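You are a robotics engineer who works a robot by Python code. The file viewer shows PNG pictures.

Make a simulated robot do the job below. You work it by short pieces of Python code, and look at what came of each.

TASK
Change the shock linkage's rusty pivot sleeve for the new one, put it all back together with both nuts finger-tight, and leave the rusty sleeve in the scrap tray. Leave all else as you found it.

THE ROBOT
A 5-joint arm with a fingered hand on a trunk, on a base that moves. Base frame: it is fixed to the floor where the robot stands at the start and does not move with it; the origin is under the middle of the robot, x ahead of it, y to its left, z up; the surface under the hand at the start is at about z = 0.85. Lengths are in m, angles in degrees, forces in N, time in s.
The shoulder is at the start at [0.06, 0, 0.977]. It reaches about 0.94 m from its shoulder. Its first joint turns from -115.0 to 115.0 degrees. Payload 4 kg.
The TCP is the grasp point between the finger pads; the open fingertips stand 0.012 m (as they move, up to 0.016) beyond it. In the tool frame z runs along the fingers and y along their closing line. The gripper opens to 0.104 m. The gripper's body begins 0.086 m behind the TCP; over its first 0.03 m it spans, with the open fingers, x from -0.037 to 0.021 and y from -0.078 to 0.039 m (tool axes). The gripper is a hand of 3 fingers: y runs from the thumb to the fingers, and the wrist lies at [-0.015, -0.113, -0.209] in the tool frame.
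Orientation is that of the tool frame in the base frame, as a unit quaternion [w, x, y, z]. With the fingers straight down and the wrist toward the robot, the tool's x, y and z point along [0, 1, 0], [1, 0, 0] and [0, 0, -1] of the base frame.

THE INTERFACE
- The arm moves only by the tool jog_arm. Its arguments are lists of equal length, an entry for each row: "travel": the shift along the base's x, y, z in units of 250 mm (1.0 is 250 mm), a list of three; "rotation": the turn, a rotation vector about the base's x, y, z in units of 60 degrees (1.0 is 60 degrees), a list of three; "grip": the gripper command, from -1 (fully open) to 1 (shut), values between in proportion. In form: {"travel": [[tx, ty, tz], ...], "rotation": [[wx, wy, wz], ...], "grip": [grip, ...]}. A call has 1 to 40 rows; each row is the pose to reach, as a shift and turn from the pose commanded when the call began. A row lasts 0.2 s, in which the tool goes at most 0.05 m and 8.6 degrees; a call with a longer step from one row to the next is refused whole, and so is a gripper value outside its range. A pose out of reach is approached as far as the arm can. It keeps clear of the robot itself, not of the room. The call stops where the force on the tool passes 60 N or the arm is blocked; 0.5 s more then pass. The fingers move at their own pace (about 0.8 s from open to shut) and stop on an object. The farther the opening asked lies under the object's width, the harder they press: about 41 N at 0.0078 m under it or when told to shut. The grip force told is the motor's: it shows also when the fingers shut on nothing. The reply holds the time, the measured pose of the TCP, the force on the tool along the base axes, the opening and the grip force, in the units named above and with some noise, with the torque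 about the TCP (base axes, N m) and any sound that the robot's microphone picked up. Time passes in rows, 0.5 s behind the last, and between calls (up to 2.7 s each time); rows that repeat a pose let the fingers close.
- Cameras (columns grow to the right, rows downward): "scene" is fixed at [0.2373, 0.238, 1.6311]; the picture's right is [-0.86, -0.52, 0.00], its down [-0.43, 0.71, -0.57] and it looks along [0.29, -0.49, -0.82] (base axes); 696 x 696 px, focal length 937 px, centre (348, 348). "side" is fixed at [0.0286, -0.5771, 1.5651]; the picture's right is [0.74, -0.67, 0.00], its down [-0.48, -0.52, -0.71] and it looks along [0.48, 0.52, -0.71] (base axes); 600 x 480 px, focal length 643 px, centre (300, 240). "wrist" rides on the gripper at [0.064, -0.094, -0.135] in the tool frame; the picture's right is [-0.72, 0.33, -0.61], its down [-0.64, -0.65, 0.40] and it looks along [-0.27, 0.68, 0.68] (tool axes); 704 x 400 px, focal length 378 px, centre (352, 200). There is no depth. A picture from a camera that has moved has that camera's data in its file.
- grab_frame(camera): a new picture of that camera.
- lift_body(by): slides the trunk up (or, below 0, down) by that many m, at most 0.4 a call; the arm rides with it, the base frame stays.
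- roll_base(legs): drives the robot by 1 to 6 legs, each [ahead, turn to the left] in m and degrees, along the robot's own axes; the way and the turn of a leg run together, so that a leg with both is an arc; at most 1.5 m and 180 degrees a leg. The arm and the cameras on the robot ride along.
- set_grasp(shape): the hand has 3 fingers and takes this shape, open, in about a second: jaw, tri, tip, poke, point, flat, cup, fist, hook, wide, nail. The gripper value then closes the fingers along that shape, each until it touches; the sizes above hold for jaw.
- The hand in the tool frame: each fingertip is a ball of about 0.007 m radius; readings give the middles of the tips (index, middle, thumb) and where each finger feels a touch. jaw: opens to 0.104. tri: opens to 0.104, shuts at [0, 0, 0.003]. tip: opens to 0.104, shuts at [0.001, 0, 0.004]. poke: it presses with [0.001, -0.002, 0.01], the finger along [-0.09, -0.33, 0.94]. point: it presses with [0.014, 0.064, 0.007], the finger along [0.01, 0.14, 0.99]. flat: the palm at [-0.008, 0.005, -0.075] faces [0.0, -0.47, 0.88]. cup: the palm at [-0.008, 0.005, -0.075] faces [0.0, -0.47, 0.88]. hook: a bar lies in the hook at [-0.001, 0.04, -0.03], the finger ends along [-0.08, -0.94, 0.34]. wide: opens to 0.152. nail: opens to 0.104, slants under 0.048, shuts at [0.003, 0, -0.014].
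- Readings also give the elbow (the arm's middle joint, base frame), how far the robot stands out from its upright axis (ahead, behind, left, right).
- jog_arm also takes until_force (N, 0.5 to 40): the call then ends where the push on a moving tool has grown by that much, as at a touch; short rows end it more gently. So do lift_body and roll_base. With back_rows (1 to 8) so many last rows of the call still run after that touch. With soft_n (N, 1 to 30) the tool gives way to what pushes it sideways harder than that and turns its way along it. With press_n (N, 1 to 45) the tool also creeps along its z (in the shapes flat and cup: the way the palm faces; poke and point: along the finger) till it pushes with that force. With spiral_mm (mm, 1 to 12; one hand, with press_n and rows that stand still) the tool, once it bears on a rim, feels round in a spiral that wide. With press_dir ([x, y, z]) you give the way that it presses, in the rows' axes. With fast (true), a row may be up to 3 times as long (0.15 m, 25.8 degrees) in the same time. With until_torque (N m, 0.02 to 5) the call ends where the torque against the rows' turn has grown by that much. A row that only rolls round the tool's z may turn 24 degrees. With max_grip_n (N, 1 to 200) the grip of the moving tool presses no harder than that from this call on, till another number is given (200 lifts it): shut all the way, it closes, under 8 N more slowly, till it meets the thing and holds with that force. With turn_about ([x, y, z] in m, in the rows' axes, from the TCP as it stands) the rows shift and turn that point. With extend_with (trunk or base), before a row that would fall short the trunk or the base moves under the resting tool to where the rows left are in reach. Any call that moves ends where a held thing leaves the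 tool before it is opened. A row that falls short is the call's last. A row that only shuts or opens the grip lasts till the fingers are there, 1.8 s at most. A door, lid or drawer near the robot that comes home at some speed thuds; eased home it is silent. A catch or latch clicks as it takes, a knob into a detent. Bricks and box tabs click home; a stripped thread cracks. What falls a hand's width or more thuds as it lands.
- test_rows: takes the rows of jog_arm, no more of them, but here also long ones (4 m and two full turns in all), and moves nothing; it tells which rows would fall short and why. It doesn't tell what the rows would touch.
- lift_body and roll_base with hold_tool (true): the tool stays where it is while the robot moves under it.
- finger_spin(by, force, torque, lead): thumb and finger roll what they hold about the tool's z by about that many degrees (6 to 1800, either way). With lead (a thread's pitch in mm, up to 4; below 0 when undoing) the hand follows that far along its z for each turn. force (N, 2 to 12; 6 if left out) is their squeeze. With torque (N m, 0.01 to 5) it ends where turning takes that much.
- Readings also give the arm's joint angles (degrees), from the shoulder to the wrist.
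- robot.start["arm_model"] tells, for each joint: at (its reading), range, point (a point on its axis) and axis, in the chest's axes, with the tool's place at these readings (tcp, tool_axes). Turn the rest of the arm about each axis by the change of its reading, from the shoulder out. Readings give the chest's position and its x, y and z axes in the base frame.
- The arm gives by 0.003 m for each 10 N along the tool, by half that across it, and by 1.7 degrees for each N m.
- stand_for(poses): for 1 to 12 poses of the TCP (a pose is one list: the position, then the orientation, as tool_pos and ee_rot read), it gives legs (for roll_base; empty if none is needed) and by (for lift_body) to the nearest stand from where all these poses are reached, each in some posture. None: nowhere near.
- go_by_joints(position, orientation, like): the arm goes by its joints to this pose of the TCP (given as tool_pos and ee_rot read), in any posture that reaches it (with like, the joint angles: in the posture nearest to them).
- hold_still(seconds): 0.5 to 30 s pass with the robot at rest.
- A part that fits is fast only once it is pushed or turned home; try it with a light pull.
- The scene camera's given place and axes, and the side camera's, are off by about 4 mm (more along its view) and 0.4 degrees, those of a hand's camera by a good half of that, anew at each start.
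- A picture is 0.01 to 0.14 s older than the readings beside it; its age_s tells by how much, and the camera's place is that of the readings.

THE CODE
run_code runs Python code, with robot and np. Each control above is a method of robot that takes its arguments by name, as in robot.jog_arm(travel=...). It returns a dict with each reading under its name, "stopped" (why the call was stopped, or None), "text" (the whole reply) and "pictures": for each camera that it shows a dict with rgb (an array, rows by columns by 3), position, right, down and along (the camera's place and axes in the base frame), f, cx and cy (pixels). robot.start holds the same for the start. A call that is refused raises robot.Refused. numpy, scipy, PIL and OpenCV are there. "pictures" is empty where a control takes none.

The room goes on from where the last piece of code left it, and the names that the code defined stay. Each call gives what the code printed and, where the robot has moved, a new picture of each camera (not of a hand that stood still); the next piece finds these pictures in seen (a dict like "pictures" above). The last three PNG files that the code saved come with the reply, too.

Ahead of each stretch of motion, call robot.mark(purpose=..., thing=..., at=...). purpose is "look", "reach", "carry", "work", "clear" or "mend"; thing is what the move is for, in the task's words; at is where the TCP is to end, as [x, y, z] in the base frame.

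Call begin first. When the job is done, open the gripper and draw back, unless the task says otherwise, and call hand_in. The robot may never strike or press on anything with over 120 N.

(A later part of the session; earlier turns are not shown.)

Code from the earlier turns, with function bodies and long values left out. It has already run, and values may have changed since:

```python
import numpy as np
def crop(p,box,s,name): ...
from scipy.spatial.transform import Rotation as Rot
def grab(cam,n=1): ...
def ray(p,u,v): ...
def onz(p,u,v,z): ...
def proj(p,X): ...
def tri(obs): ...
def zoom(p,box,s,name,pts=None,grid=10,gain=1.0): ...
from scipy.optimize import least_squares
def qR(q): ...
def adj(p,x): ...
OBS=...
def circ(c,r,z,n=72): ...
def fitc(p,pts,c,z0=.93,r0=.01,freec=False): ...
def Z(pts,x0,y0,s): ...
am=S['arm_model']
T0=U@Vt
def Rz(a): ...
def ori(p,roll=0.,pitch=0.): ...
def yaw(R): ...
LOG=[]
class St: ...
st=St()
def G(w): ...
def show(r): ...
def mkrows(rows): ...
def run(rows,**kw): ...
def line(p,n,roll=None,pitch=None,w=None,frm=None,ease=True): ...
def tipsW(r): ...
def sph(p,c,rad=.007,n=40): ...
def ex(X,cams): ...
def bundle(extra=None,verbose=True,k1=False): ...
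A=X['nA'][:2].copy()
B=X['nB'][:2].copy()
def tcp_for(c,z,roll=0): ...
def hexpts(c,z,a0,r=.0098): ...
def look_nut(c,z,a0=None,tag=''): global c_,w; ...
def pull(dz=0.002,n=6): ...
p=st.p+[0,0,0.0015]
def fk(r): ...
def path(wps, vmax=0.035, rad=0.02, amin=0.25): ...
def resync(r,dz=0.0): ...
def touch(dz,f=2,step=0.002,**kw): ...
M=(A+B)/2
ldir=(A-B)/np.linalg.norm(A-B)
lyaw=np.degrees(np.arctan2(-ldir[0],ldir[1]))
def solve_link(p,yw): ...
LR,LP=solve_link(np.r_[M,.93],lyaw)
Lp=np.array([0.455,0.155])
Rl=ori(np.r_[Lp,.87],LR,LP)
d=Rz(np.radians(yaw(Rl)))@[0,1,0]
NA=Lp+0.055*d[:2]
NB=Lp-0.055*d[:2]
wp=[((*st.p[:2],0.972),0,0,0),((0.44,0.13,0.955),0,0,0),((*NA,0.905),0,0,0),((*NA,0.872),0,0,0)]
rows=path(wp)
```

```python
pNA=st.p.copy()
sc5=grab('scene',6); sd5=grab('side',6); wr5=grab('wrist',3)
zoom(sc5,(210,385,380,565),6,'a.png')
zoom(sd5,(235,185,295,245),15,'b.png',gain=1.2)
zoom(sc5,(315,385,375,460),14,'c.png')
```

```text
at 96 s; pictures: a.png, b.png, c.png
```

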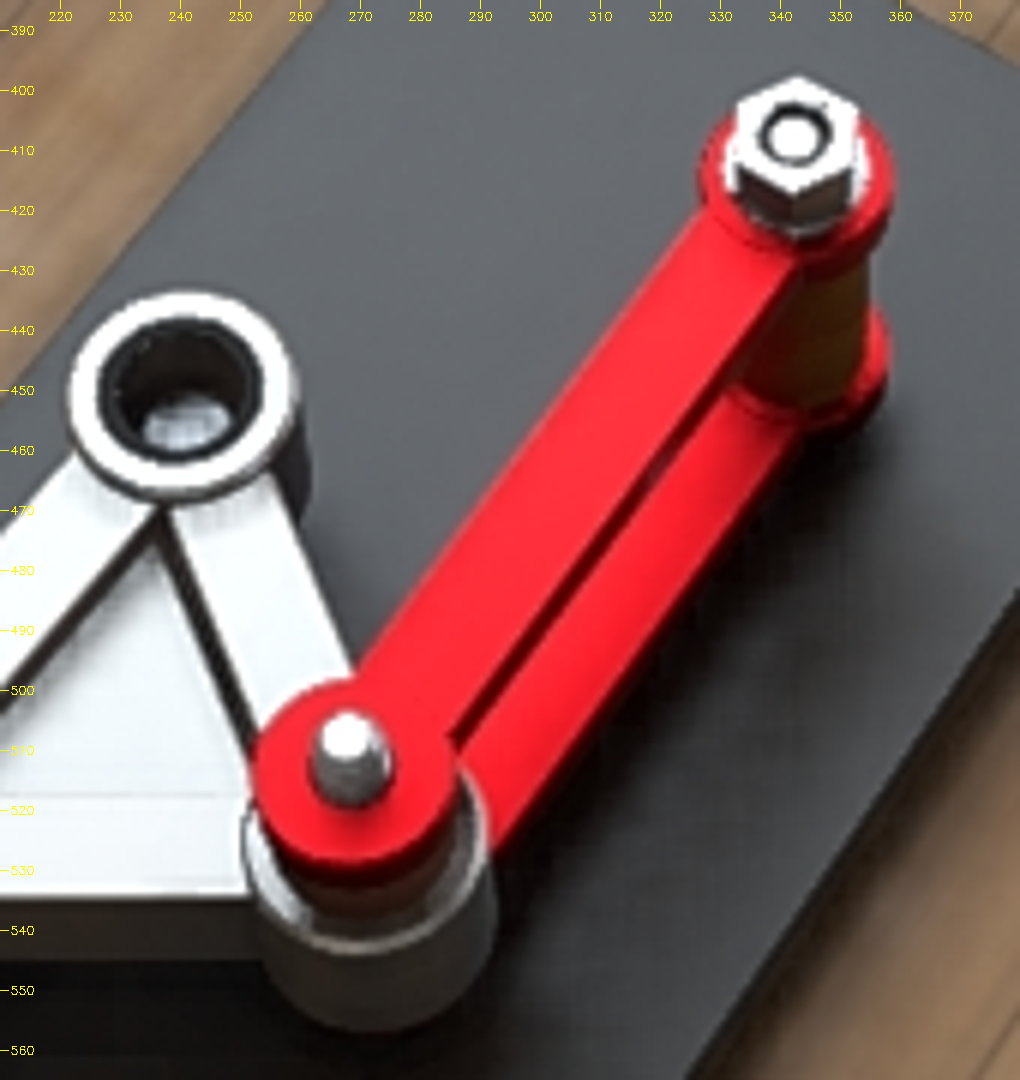

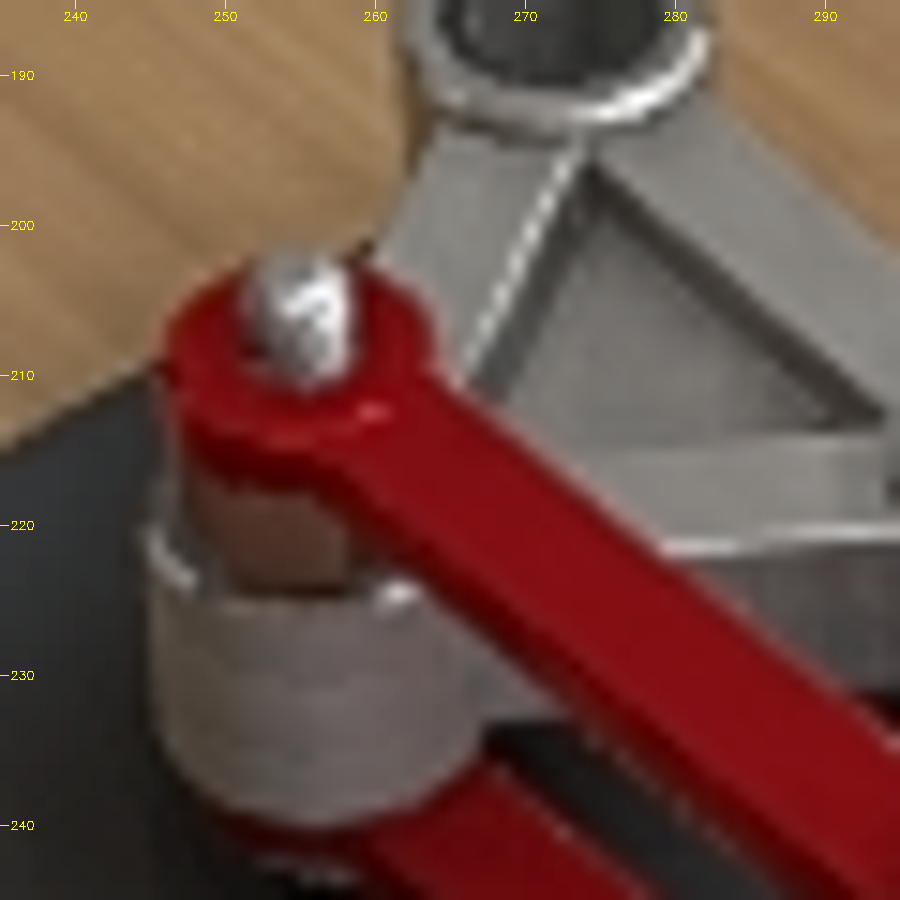

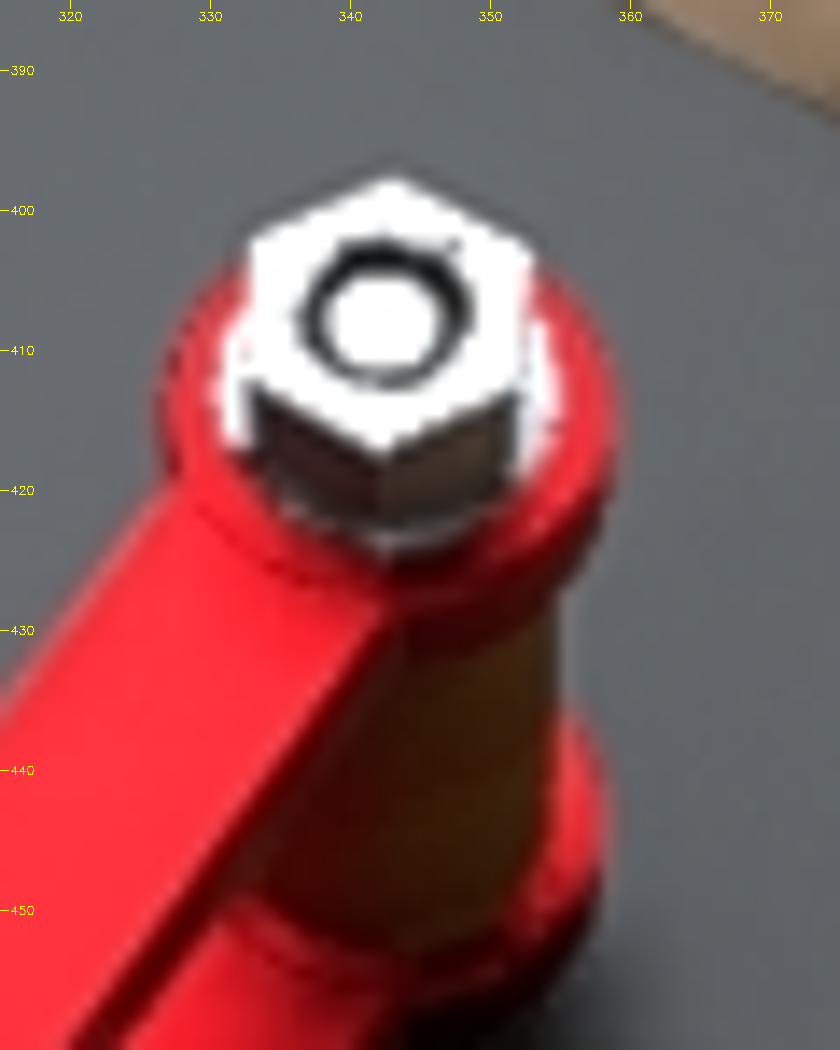

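```python
OBS['nB'].append(('sc0',342.7,407.4)); OBS['r2'].append(('sc0',240.1,450.0))
CC,X,cams=bundle(ex,verbose=False)
A=X['nA'][:2].copy(); B=X['nB'][:2].copy(); print(X['nA'],X['nB'],X['new'],np.linalg.norm(A-B))
PIN=np.array([0.0003,-0.0006,0])
def tcp_for(c,z,roll=0,pitch=0):
    p=np.r_[c[:2],z]; return p-ori(p,roll,pitch)@PIN
pB=tcp_for(B,0.9418)
robot.mark(purpose='clear',thing='left nut',at=[*st.p[:2].tolist(),0.89])
r=run([(st.p,0,0,0.032)])
robot.mark(purpose='reach',thing='right nut',at=pB.tolist())
wp=[((*st.p[:2],0.905),0,0,.032),((0.445,0.10,0.975),0,0,.032),((*pB[:2],0.98),0,0,.032),(pB,0,0,.032)]
rows=path(wp,vmax=0.04); print(len(rows),robot.test_rows(**mkrows(rows))['text'])
r=run(rows); print(st.p,fk(r)[0])
look_nut(B,.9413,-1.5)
```

```text
[ 0.4575 -0.0038  0.9413] [ 0.4549 -0.1143  0.9412] [ 0.5543 -0.2565  0.8988] 0.11045959993623279
t 97.8 stop None pos [0.4298, 0.2027, 0.8635] yaw 26.91 z [-0.    -0.004 -1.   ] F [-0.2, 0.0, 0.4] T [0.02, -0.02, 0.0] open 0.0342 gf 0.0
  tips [[0.0004, 0.0234, 0.0035], [-0.0089, -0.0039, -0.0478], [0.0002, -0.0239, 0.0025]] j [-26.7, 1.6, 0.0, 137.3, 0.0, 4.2, -0.3] chest [-0.0001, 0.0002, 0.9755]
  | mean force: [-0.09, -0.08, 0.28]
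  | joints allow a turn about the tool's z of: [0.0, 0.0]
19 every row is in reach
fingertips at the last pose, as now bent (base frame): [[0.477, -0.123, 0.938], [0.448, -0.123, 0.99], [0.431, -0.108, 0.939]]
t 102.0 stop None pos [0.4543, -0.1152, 0.9405] yaw -18.14 z [-0.    -0.003 -1.   ] F [0.1, 0.1, 0.0] T [0.0, 0.02, -0.02] open 0.0337 gf 0.0
  tips [[-0.0001, 0.0223, 0.0043], [-0.0089, -0.0039, -0.0478], [0.0002, -0.0239, 0.0025]] j [18.3, -9.4, 0.0, 133.4, 0.0, 18.9, -0.3] chest [-0.0, 0.0001, 0.9755]
  | joints allow a turn about the tool's z of: [0.0, 0.0]
[ 0.4554 -0.1147  0.9418] [ 0.4541 -0.1145  0.9401]
wrist box 270.0 225.0 9
scene box 310.0 385.0 14
at 102 s; pictures: scene, wrist, side, a.png, c.png
```

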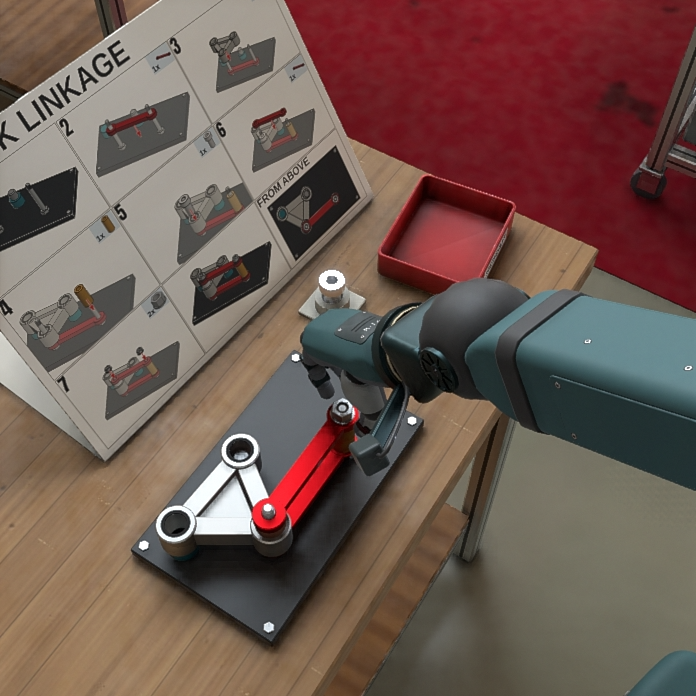

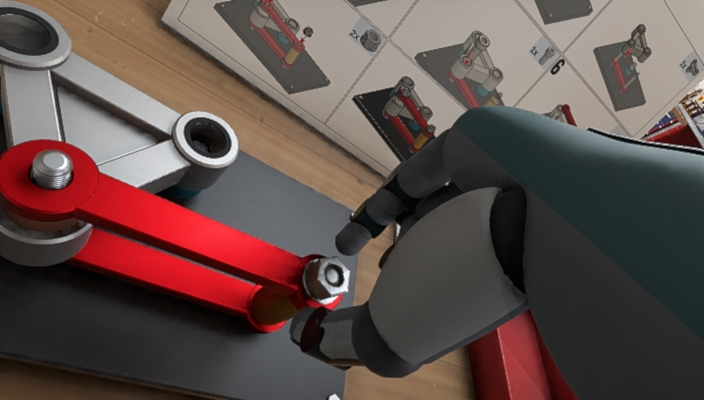

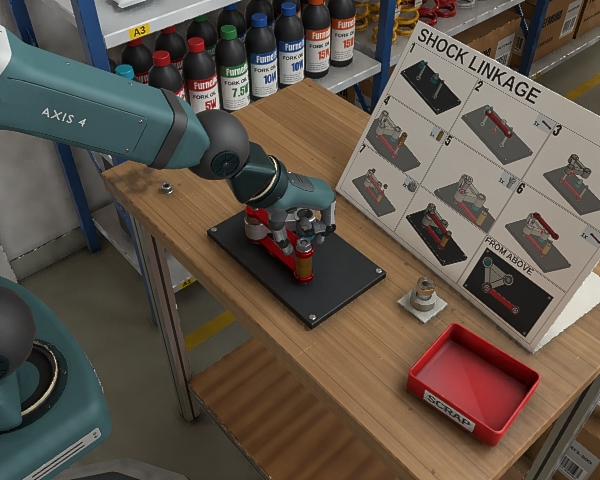

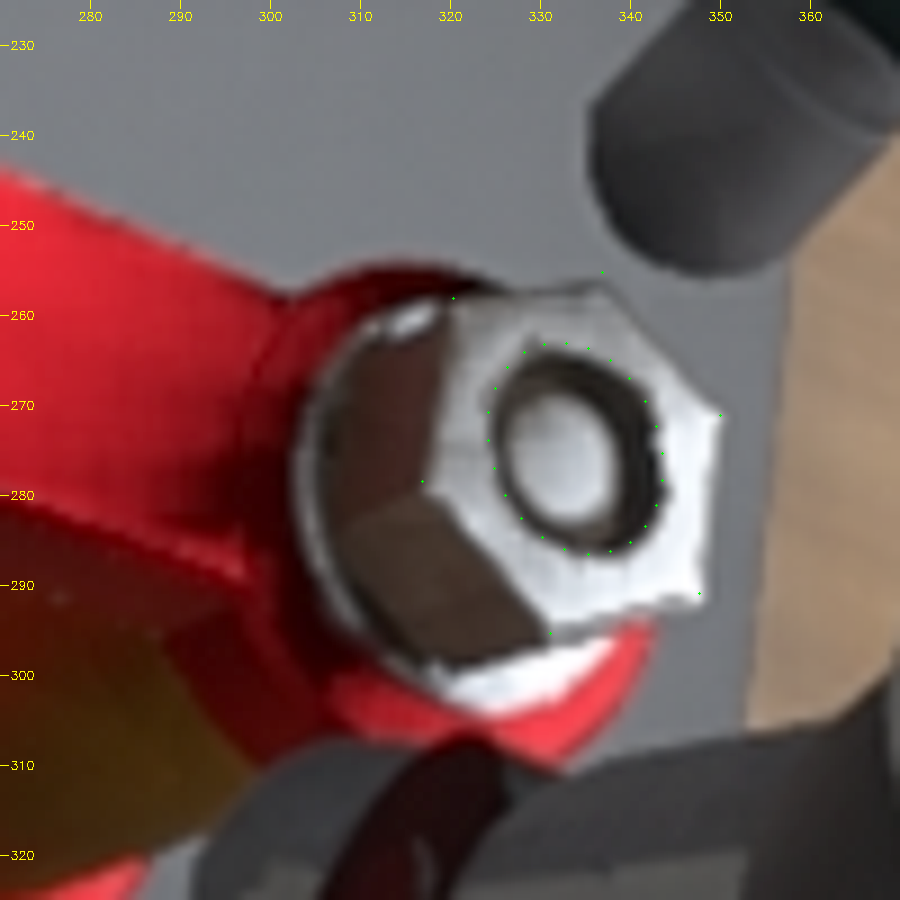

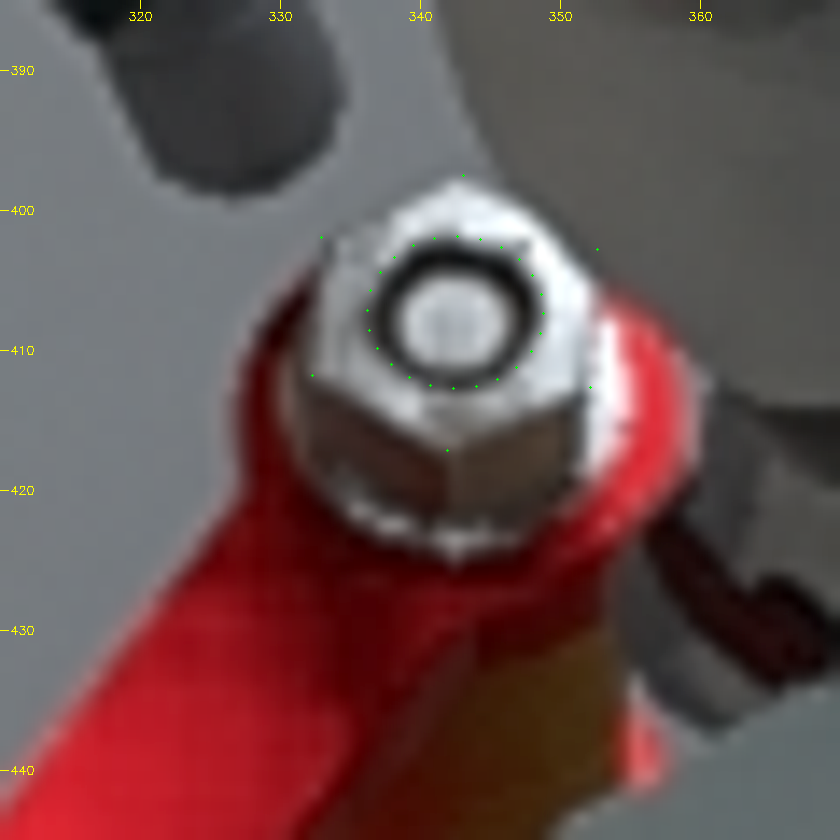

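```python
wr6=grab('wrist',4)
robot.mark(purpose='work',thing='right nut',at=[float(B[0]),float(B[1]),0.9445])
r=show(robot.finger_spin(by=-390,force=8))
st.w=0.024
r=run([(st.p+[0,0,0.0028],0,0,0.024)])
r=show(robot.finger_spin(by=-390,force=6))
look_nut(B,.945,-1.5)
zoom(wr6,(0,100,260,280),4.5,'b.png')
```

```text
t 128.7 stop None pos [0.4542, -0.1152, 0.9407] yaw -18.14 z [ 0.001 -0.004 -1.   ] F [-0.3, 0.0, 0.1] T [0.01, -0.01, 0.0] open 0.0228 gf 0.1
  tips [[0.0009, 0.0194, 0.0042], [-0.0085, -0.0037, -0.0489], [0.0002, -0.0181, 0.003]] j [18.3, -9.4, 0.0, 133.4, 0.0, 18.9, -0.3] chest [-0.0001, 0.0002, 0.9755]
  | mean force: [-0.21, 0.18, -0.01]
  | fingers rolled: -389.0
  | strokes: 12
t 129.4 stop None pos [0.4531, -0.1152, 0.9442] yaw -18.14 z [ 0.001 -0.004 -1.   ] F [0.0, -0.4, -0.7] T [-0.02, -0.02, 0.02] open 0.0243 gf 0.1
  tips [[0.0009, 0.0194, 0.0042], [-0.0093, -0.0043, -0.0472], [-0.0004, -0.0207, 0.0028]] j [18.4, -9.8, 0.0, 133.3, 0.0, 19.3, -0.3] chest [-0.0, 0.0002, 0.9755]
  | joints allow a turn about the tool's z of: [0.0, 0.0]
t 155.8 stop None pos [0.4535, -0.1151, 0.9445] yaw -18.14 z [ 0.001 -0.004 -1.   ] F [-0.4, -0.4, -0.3] T [0.02, 0.01, -0.02] open 0.024 gf 0.0
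  tips [[-0.0006, 0.0191, 0.0034], [-0.0085, -0.0038, -0.0491], [0.0002, -0.0178, 0.0039]] j [18.4, -9.7, 0.0, 133.2, 0.0, 19.4, -0.3] chest [-0.0001, 0.0002, 0.9755]
  | mean force: [1.65, -0.41, -0.13]
  | fingers rolled: -392.0
  | strokes: 12
wrist box 280.0 225.0 9
scene box 310.0 385.0 14
at 156 s; pictures: scene, wrist, side, a.png, c.png, b.png
```

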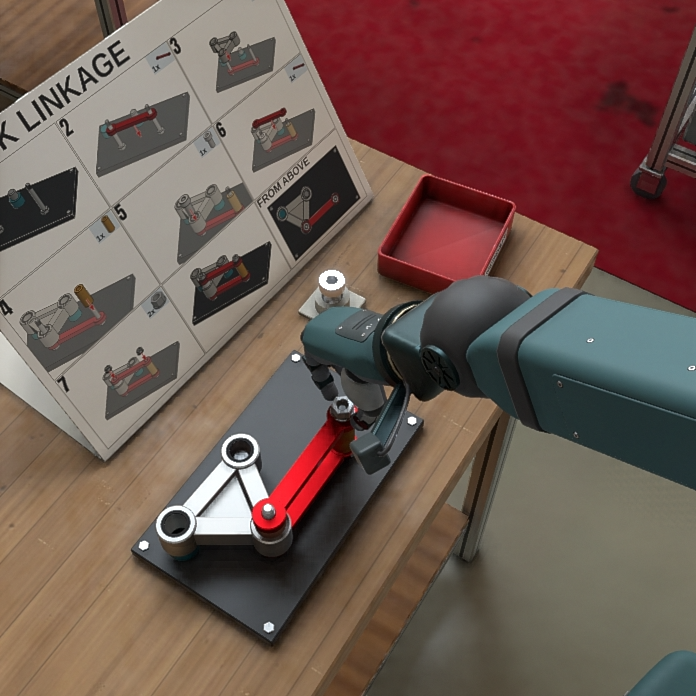

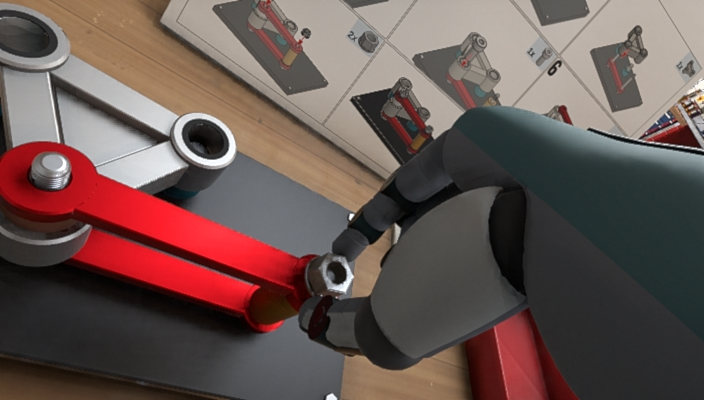

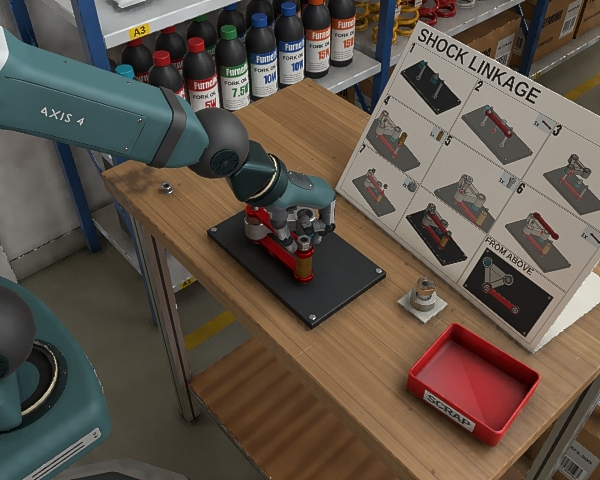

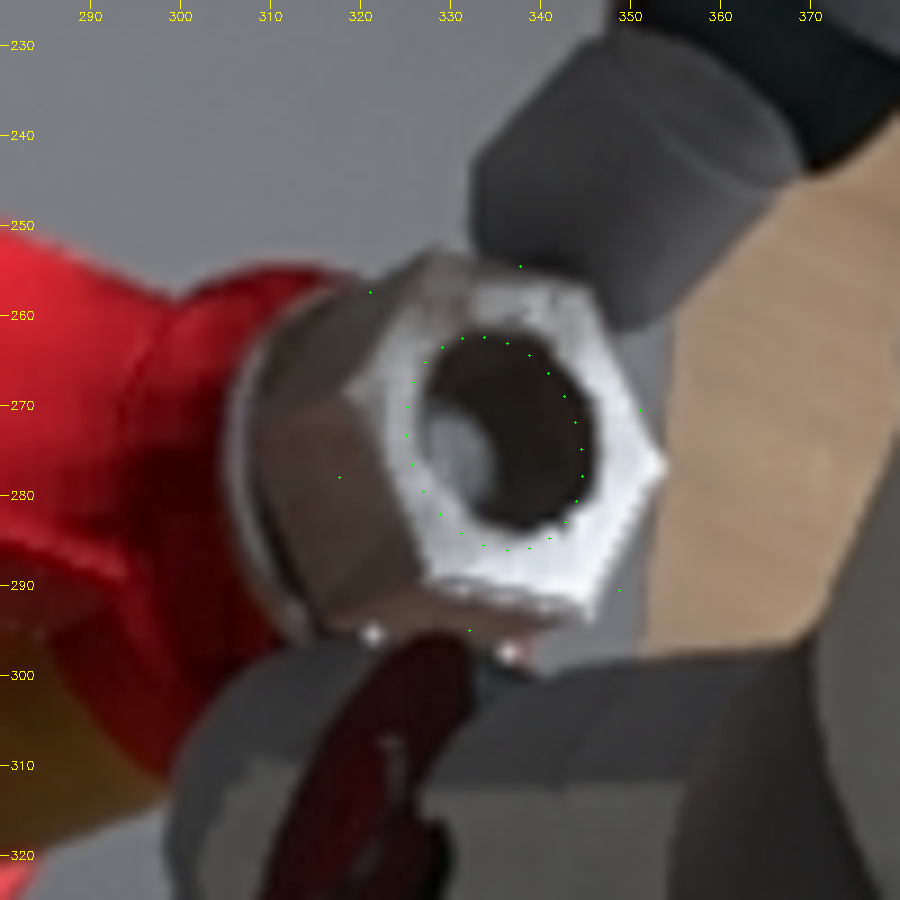

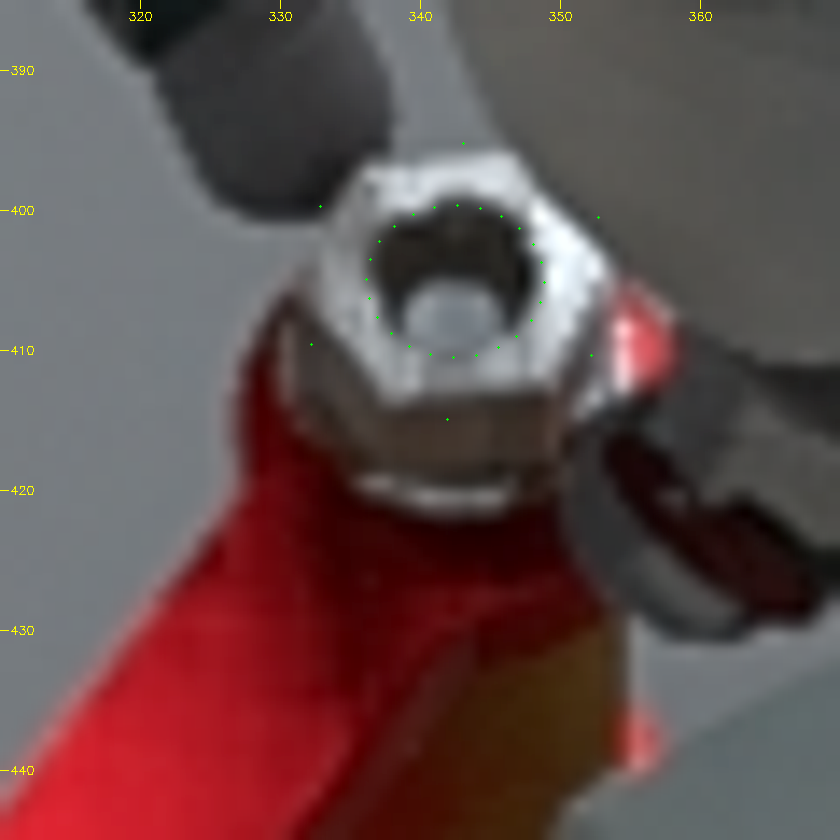

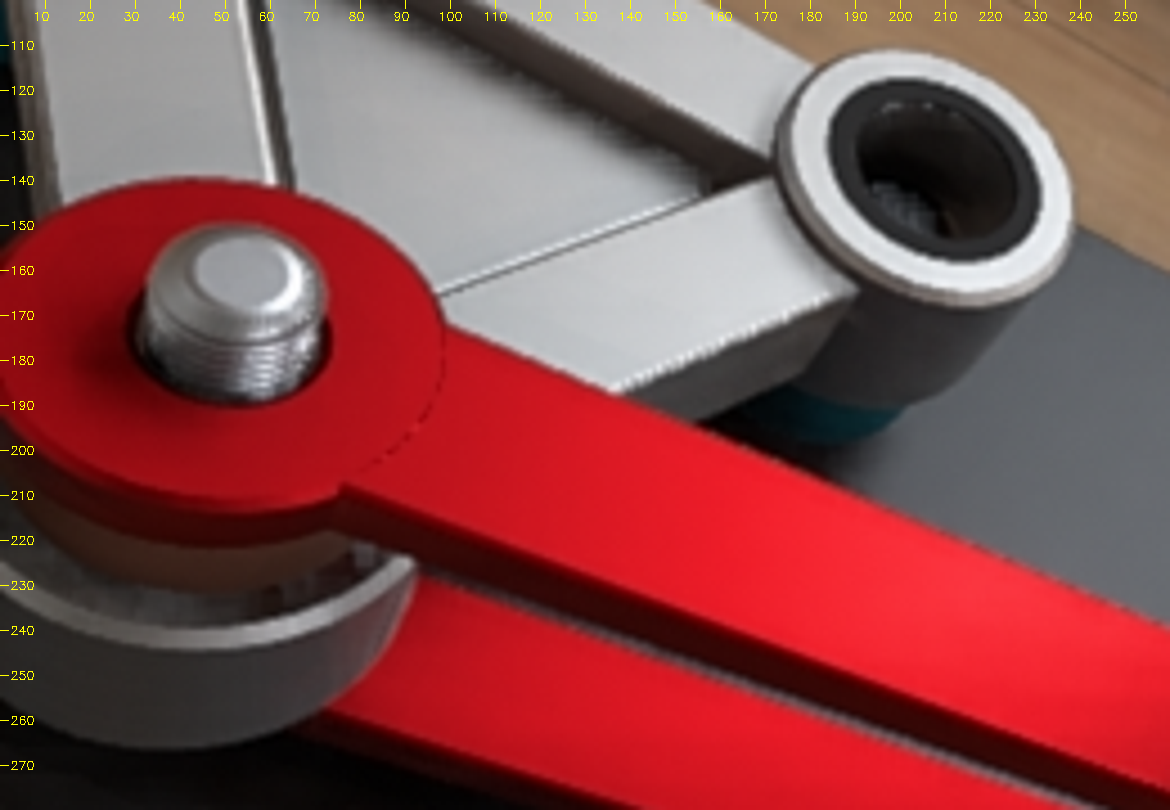

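```python
robot.mark(purpose='work',thing='right nut',at=[float(B[0]),float(B[1]),0.949])
r=run([(st.p+[0.001,-0.0003,0.0028],0,0,0.024)])
r=show(robot.finger_spin(by=-290,force=6))
look_nut(B,.947,-1.5)
r=run([(st.p,0,0,0.)],max_grip_n=7)
p=st.p+[0,0,0.002]
r=run([(p,0,0,0.)]*3,max_grip_n=7)
```

```text
t 156.5 stop None pos [0.4548, -0.1159, 0.9462] yaw -18.14 z [-0.    -0.003 -1.   ] F [-0.4, -0.2, -0.5] T [-0.01, 0.01, 0.01] open 0.0259 gf 0.1
  tips [[-0.0006, 0.0191, 0.0034], [-0.0087, -0.0037, -0.047], [-0.0004, -0.0198, 0.003]] j [18.4, -9.8, 0.0, 132.7, 0.0, 20.0, -0.3] chest [-0.0, 0.0002, 0.9755]
  | joints allow a turn about the tool's z of: [0.0, 0.0]
t 175.3 stop None pos [0.4547, -0.116, 0.9465] yaw -18.14 z [ 0.001 -0.004 -1.   ] F [-0.2, 0.3, 0.2] T [-0.01, 0.05, 0.02] open 0.026 gf 0.0
  tips [[0.0021, 0.0191, 0.0036], [-0.008, -0.003, -0.05], [-0.0021, -0.0191, 0.0018]] j [18.4, -9.8, 0.0, 132.7, 0.0, 20.0, -0.3] chest [-0.0001, 0.0002, 0.9755]
  | mean force: [-0.06, -0.73, 0.05]
  | fingers rolled: -288.0
  | strokes: 8
wrist box 270.0 235.0 9
scene box 310.0 375.0 14
t 176.6 stop None pos [0.4548, -0.116, 0.9465] yaw -18.14 z [ 0.001 -0.004 -1.   ] F [1.2, -0.7, 0.2] T [-0.04, -0.02, -0.02] open 0.0144 gf 6.9
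  tips [[0.0007, 0.013, 0.0037], [-0.0078, -0.0036, -0.052], [0.0007, -0.0148, 0.003]] j [18.4, -9.8, 0.0, 132.7, 0.0, 20.0, -0.3] chest [-0.0001, 0.0002, 0.9755]
  | mean force: [-0.03, 0.04, 0.09]
  | touch: [[-0.0003, 0.0089, 0.004], -, [0.0003, -0.0095, 0.0024]]
  | joints allow a turn about the tool's z of: [0.0, 0.0]
t 177.5 stop None pos [0.4549, -0.1155, 0.9495] yaw -18.14 z [ 0.001 -0.004 -1.   ] F [-0.6, 0.0, 0.1] T [-0.02, 0.01, -0.02] open 0.014 gf 6.7
  tips [[0.0007, 0.013, 0.0037], [-0.0085, -0.003, -0.0578], [0.0007, -0.0148, 0.003]] j [18.4, -10.0, 0.0, 132.5, 0.0, 20.4, -0.3] chest [-0.0001, 0.0002, 0.9755]
  | mean force: [0.17, -0.26, -0.17]
  | touch: [[0.0003, 0.0092, 0.004], -, [-0.0002, -0.0099, 0.0029]]
  | joints allow a turn about the tool's z of: [0.0, 0.0]
at 178 s; pictures: scene, wrist, side, a.png, c.png
```

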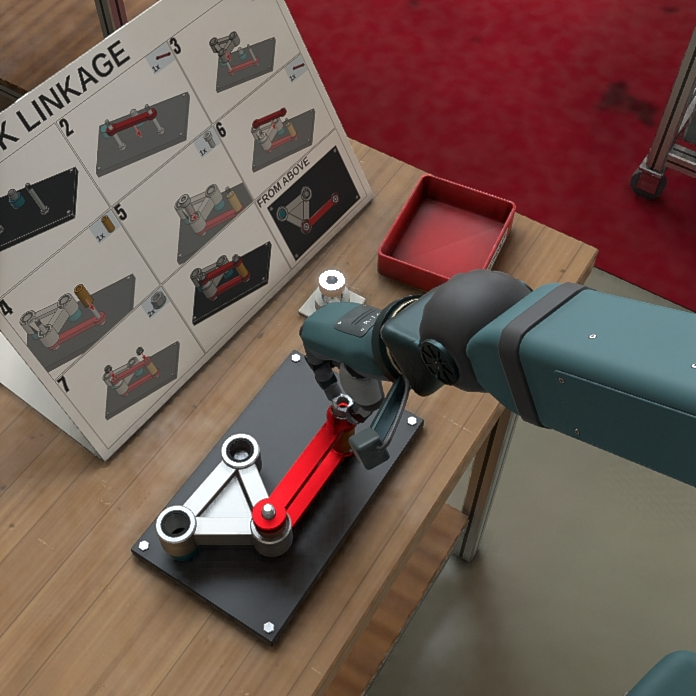

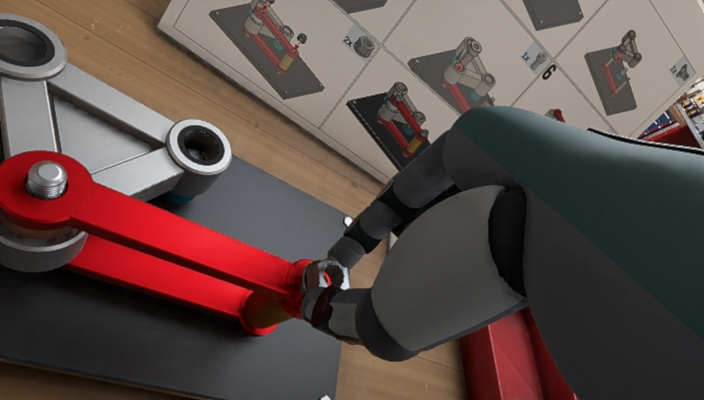

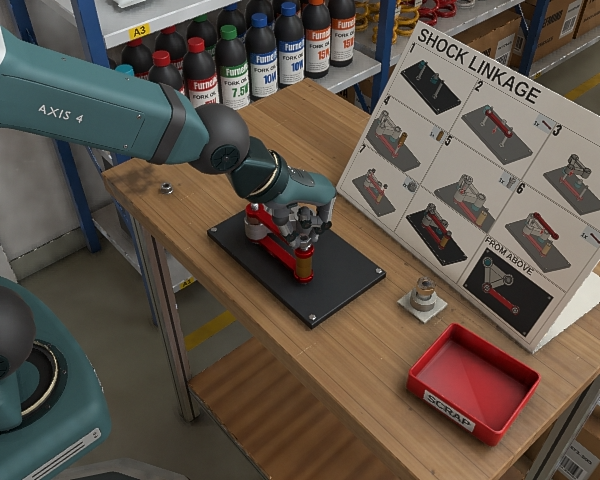

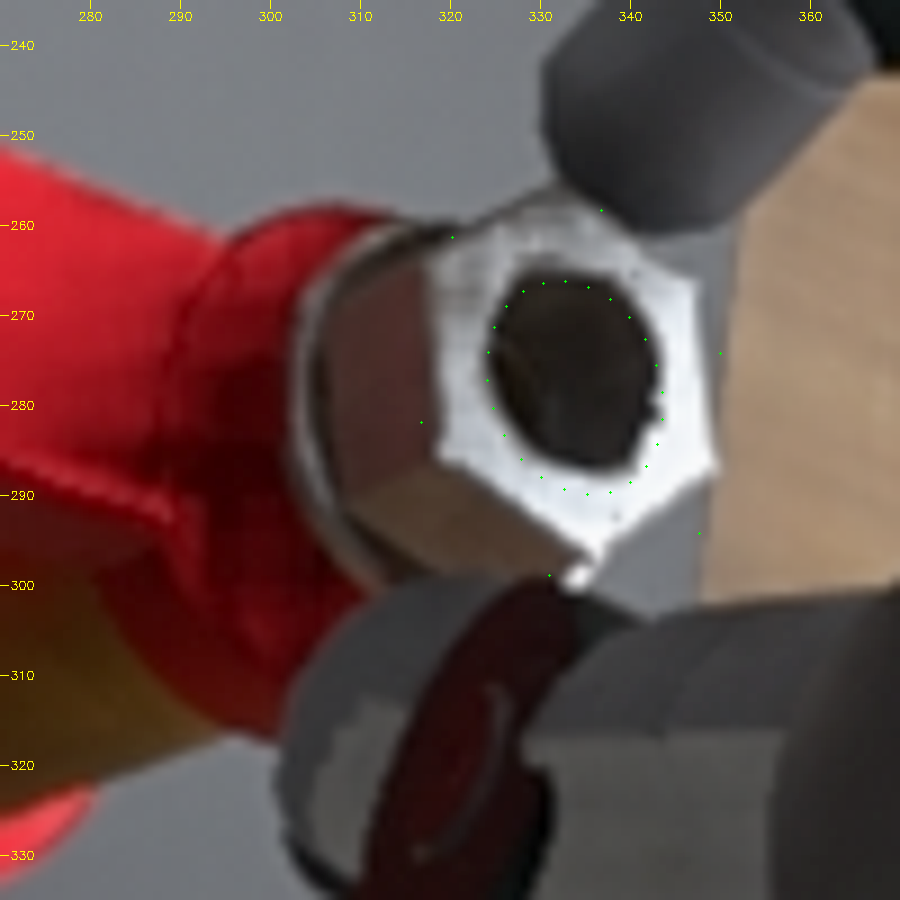

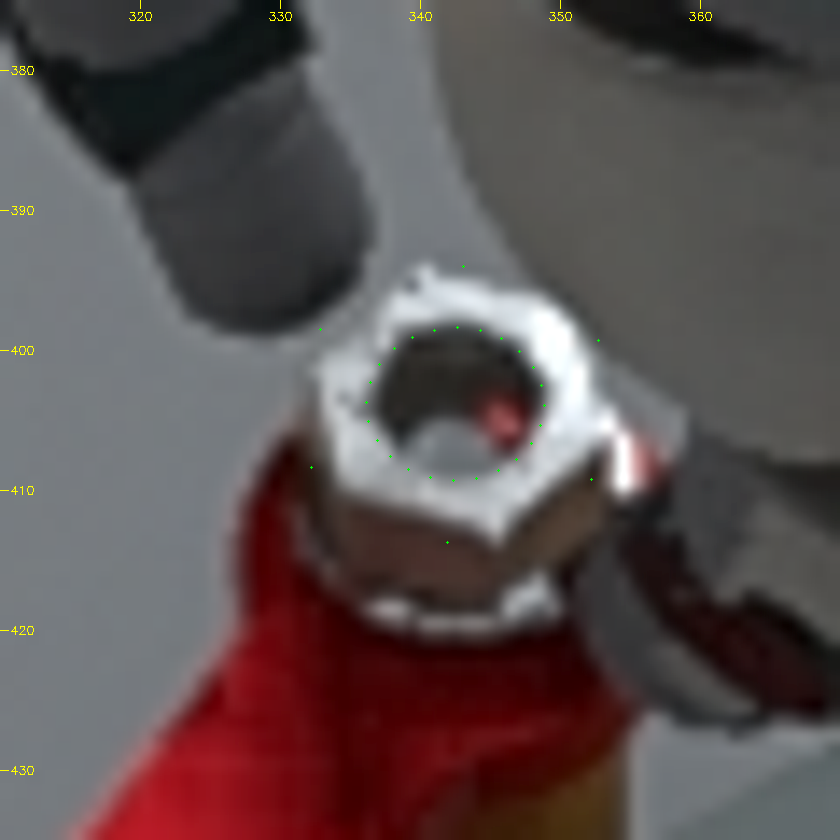

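```python
resync(r); pB_free=st.p.copy()
NAc=(pNA+ori(pNA)@PIN)[:2]; NBc=NAc-0.11*d[:2]; print(NAc,NBc)
q=tcp_for(NBc,0.863)
robot.mark(purpose='carry',thing='right nut',at=q.tolist())
wp=[((*st.p[:2],0.975),0,0,0),((0.455,0.04,0.975),0,0,0),((*q[:2],0.925),0,0,0),((*q[:2],0.869),0,0,0)]
rows=path(wp); print(len(rows),robot.test_rows(**mkrows(rows))['text'])
r=run(rows,max_grip_n=7)
r=touch(-0.010,2)
pNB=st.p.copy()
```

```text
resync [ 0.4547 -0.1153  0.9489]
[0.4291 0.2029] [0.4819 0.1064]
17 every row is in reach
fingertips at the last pose, as now bent (base frame): [[0.496, 0.109, 0.865], [0.482, 0.098, 0.927], [0.47, 0.103, 0.866]]
t 181.2 stop None pos [0.4829, 0.1056, 0.8682] yaw 12.18 z [-0.001 -0.002 -1.   ] F [0.6, -0.1, -0.1] T [0.02, -0.01, 0.02] open 0.0141 gf 7.0
  tips [[0.0007, 0.013, 0.0037], [-0.0078, -0.0023, -0.0581], [0.0007, -0.0148, 0.003]] j [-12.1, 3.1, 0.0, 134.3, 0.0, 5.7, -0.2] chest [-0.0, 0.0002, 0.9755]
  | touch: [[0.0007, 0.0092, 0.0044], -, [0.0003, -0.0083, 0.0025]]
  | joints allow a turn about the tool's z of: [0.0, 0.0]
t 182.8 stop stopped in row 5: the force on the tool changed by as much as was asked; the commanded pose now lies on the row's line, as far along as the tool got pos [0.4832, 0.1063, 0.8623] yaw 12.18 z [ 0.002 -0.001 -1.   ] F [0.5, 0.2, 1.3] T [0.03, -0.02, -0.01] open 0.0142 gf 7.2
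  tips [[0.0007, 0.013, 0.0037], [-0.0078, -0.0023, -0.0581], [0.0007, -0.0148, 0.003]] j [-12.1, 3.9, 0.0, 134.7, 0.0, 4.4, -0.1] chest [-0.0001, 0.0002, 0.9755]
  | touch: [[0.0016, 0.0087, 0.0038], -, [-0.0001, -0.0077, 0.0024]]
  | joints allow a turn about the tool's z of: [0.0, 0.0]
  | stopped in row 5: the force on the tool changed by as much as was asked; the commanded pose now lies on the row's line, as far along as the tool got
  resync [0.4834 0.1065 0.8618]
at 183 s; pictures: scene, wrist, side
```

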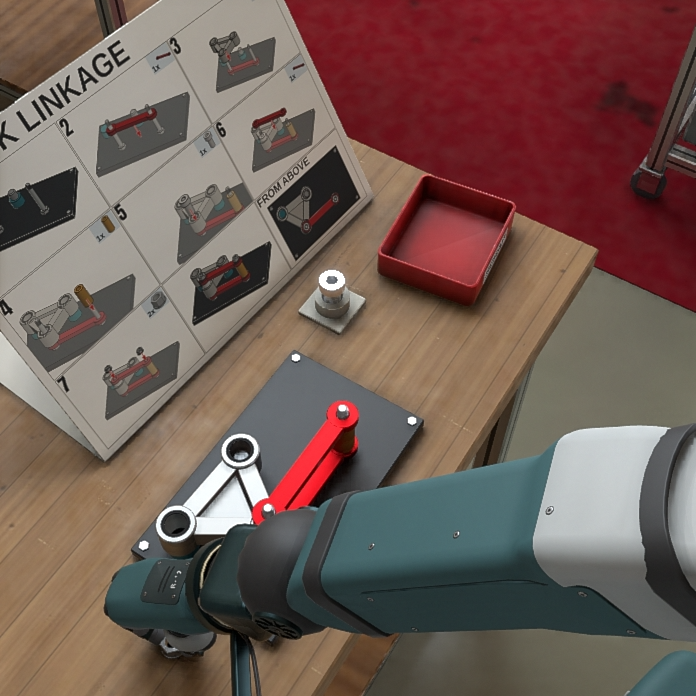

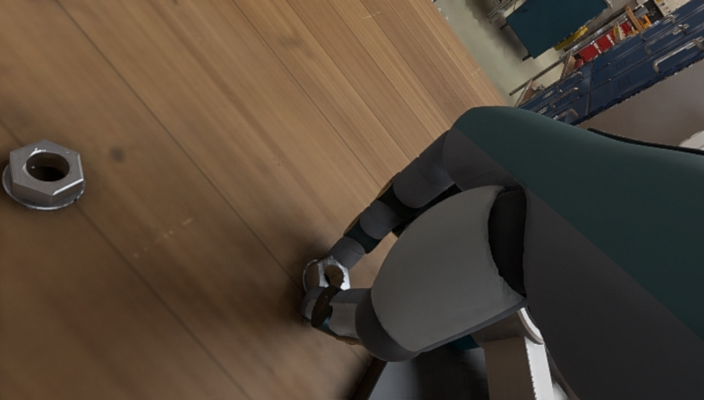

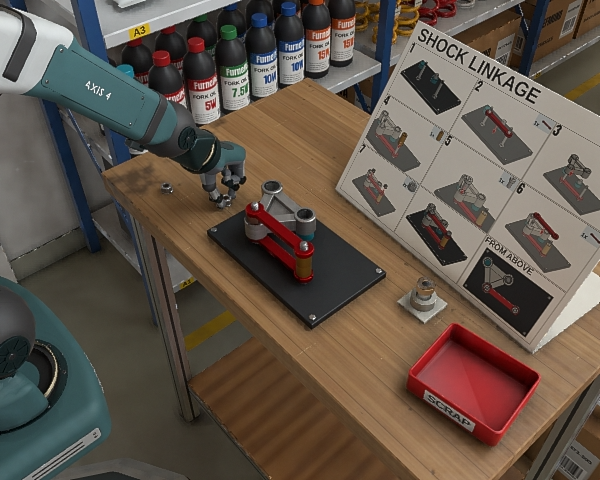

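```python
wr7=grab('wrist',3)
M=(A+B)/2; ldir=(A-B)/np.linalg.norm(A-B); lyaw=np.degrees(np.arctan2(-ldir[0],ldir[1]))
LR,LP=solve_link(np.r_[M,.93],lyaw)
PIN3=np.array([0.0004,-0.0006,0.0033])
def tcp3(c,roll=0,pitch=0):
    p=np.array(c,float)
    for i in range(3): p=np.array(c)-ori(p,roll,pitch)@PIN3
    return p
pL=tcp3(np.r_[M,0.9262],LR,LP); LR,LP=solve_link(pL,lyaw); pL=tcp3(np.r_[M,0.9262],LR,LP); print(pL,LR,LP,lyaw)
robot.mark(purpose='clear',thing='right nut',at=[*st.p[:2].tolist(),0.89])
r=run([(st.p,0,0,0.032)])
robot.mark(purpose='reach',thing='top link',at=pL.tolist())
wp=[((*st.p[:2],0.915),0,0,.032),((0.465,0.045,0.972),LR*.4,LP*.4,.034),((*pL[:2],0.972),LR,LP,.034),(pL,LR,LP,.034)]
rows=path(wp); print(len(rows),robot.test_rows(**mkrows(rows))['text'])
r=run(rows); print(st.p,fk(r)[0])
wq=grab('wrist',3); w=adj(wq,CC[2]); tw=tipsW(r)
def linkpts(c,dv,z,hw=.008):
    dv=np.r_[dv[:2],0]; nv=np.array([dv[1],-dv[0],0]); c=np.r_[c[:2],z]
    P=[c+dv*s+nv*k for s in np.linspace(-.043,.043,30) for k in (-hw,hw)]
    return np.r_[np.array(P),circ(c+dv*.055,.0135,z,40),circ(c-dv*.055,.0135,z,40),circ(c+dv*.055,.0055,z,20),circ(c-dv*.055,.0055,z,20)]
zoom(w,(160,140,460,400),4,'a.png',pts=np.r_[proj(w,linkpts(M,ldir,.930)),sph(w,tw[0]),sph(w,tw[2])],gain=1.2,grid=20)
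```

```text
[ 0.4568 -0.0591  0.9295] -10.461829642072232 -0.4620966952397781 -1.3160478241592068
t 184.1 stop None pos [0.4833, 0.1063, 0.8624] yaw 12.18 z [ 0.002 -0.001 -1.   ] F [0.4, -0.2, 0.9] T [0.0, -0.02, -0.01] open 0.0343 gf 0.0
  tips [[0.0002, 0.0243, 0.0039], [-0.0086, -0.004, -0.0487], [0.0, -0.0236, 0.0031]] j [-12.1, 3.9, 0.0, 134.7, 0.0, 4.4, -0.1] chest [-0.0001, 0.0002, 0.9755]
  | mean force: [-0.24, -0.22, 0.42]
  | touch: [[0.0024, 0.0264, 0.0116], -, -]
  | joints allow a turn about the tool's z of: [0.0, 0.0]
15 every row is in reach
fingertips at the last pose, as now bent (base frame): [[0.481, -0.06, 0.926], [0.453, -0.063, 0.978], [0.433, -0.059, 0.927]]
t 187.5 stop None pos [0.457, -0.059, 0.9305] yaw -1.31 z [-0.005 -0.109 -0.994] F [0.2, 0.6, 0.0] T [-0.01, -0.04, 0.01] open 0.0343 gf 0.0
  tips [[0.0002, 0.0243, 0.0039], [-0.0086, -0.004, -0.0487], [0.0, -0.0236, 0.0031]] j [9.7, -9.9, 0.0, 135.6, 0.0, 17.0, -10.5] chest [-0.0, 0.0002, 0.9755]
  | joints allow a turn about the tool's z of: [0.0, 0.0]
[ 0.4568 -0.0591  0.9295] [ 0.4568 -0.0591  0.9298]
at 187 s; pictures: scene, wrist, side, a.png
```

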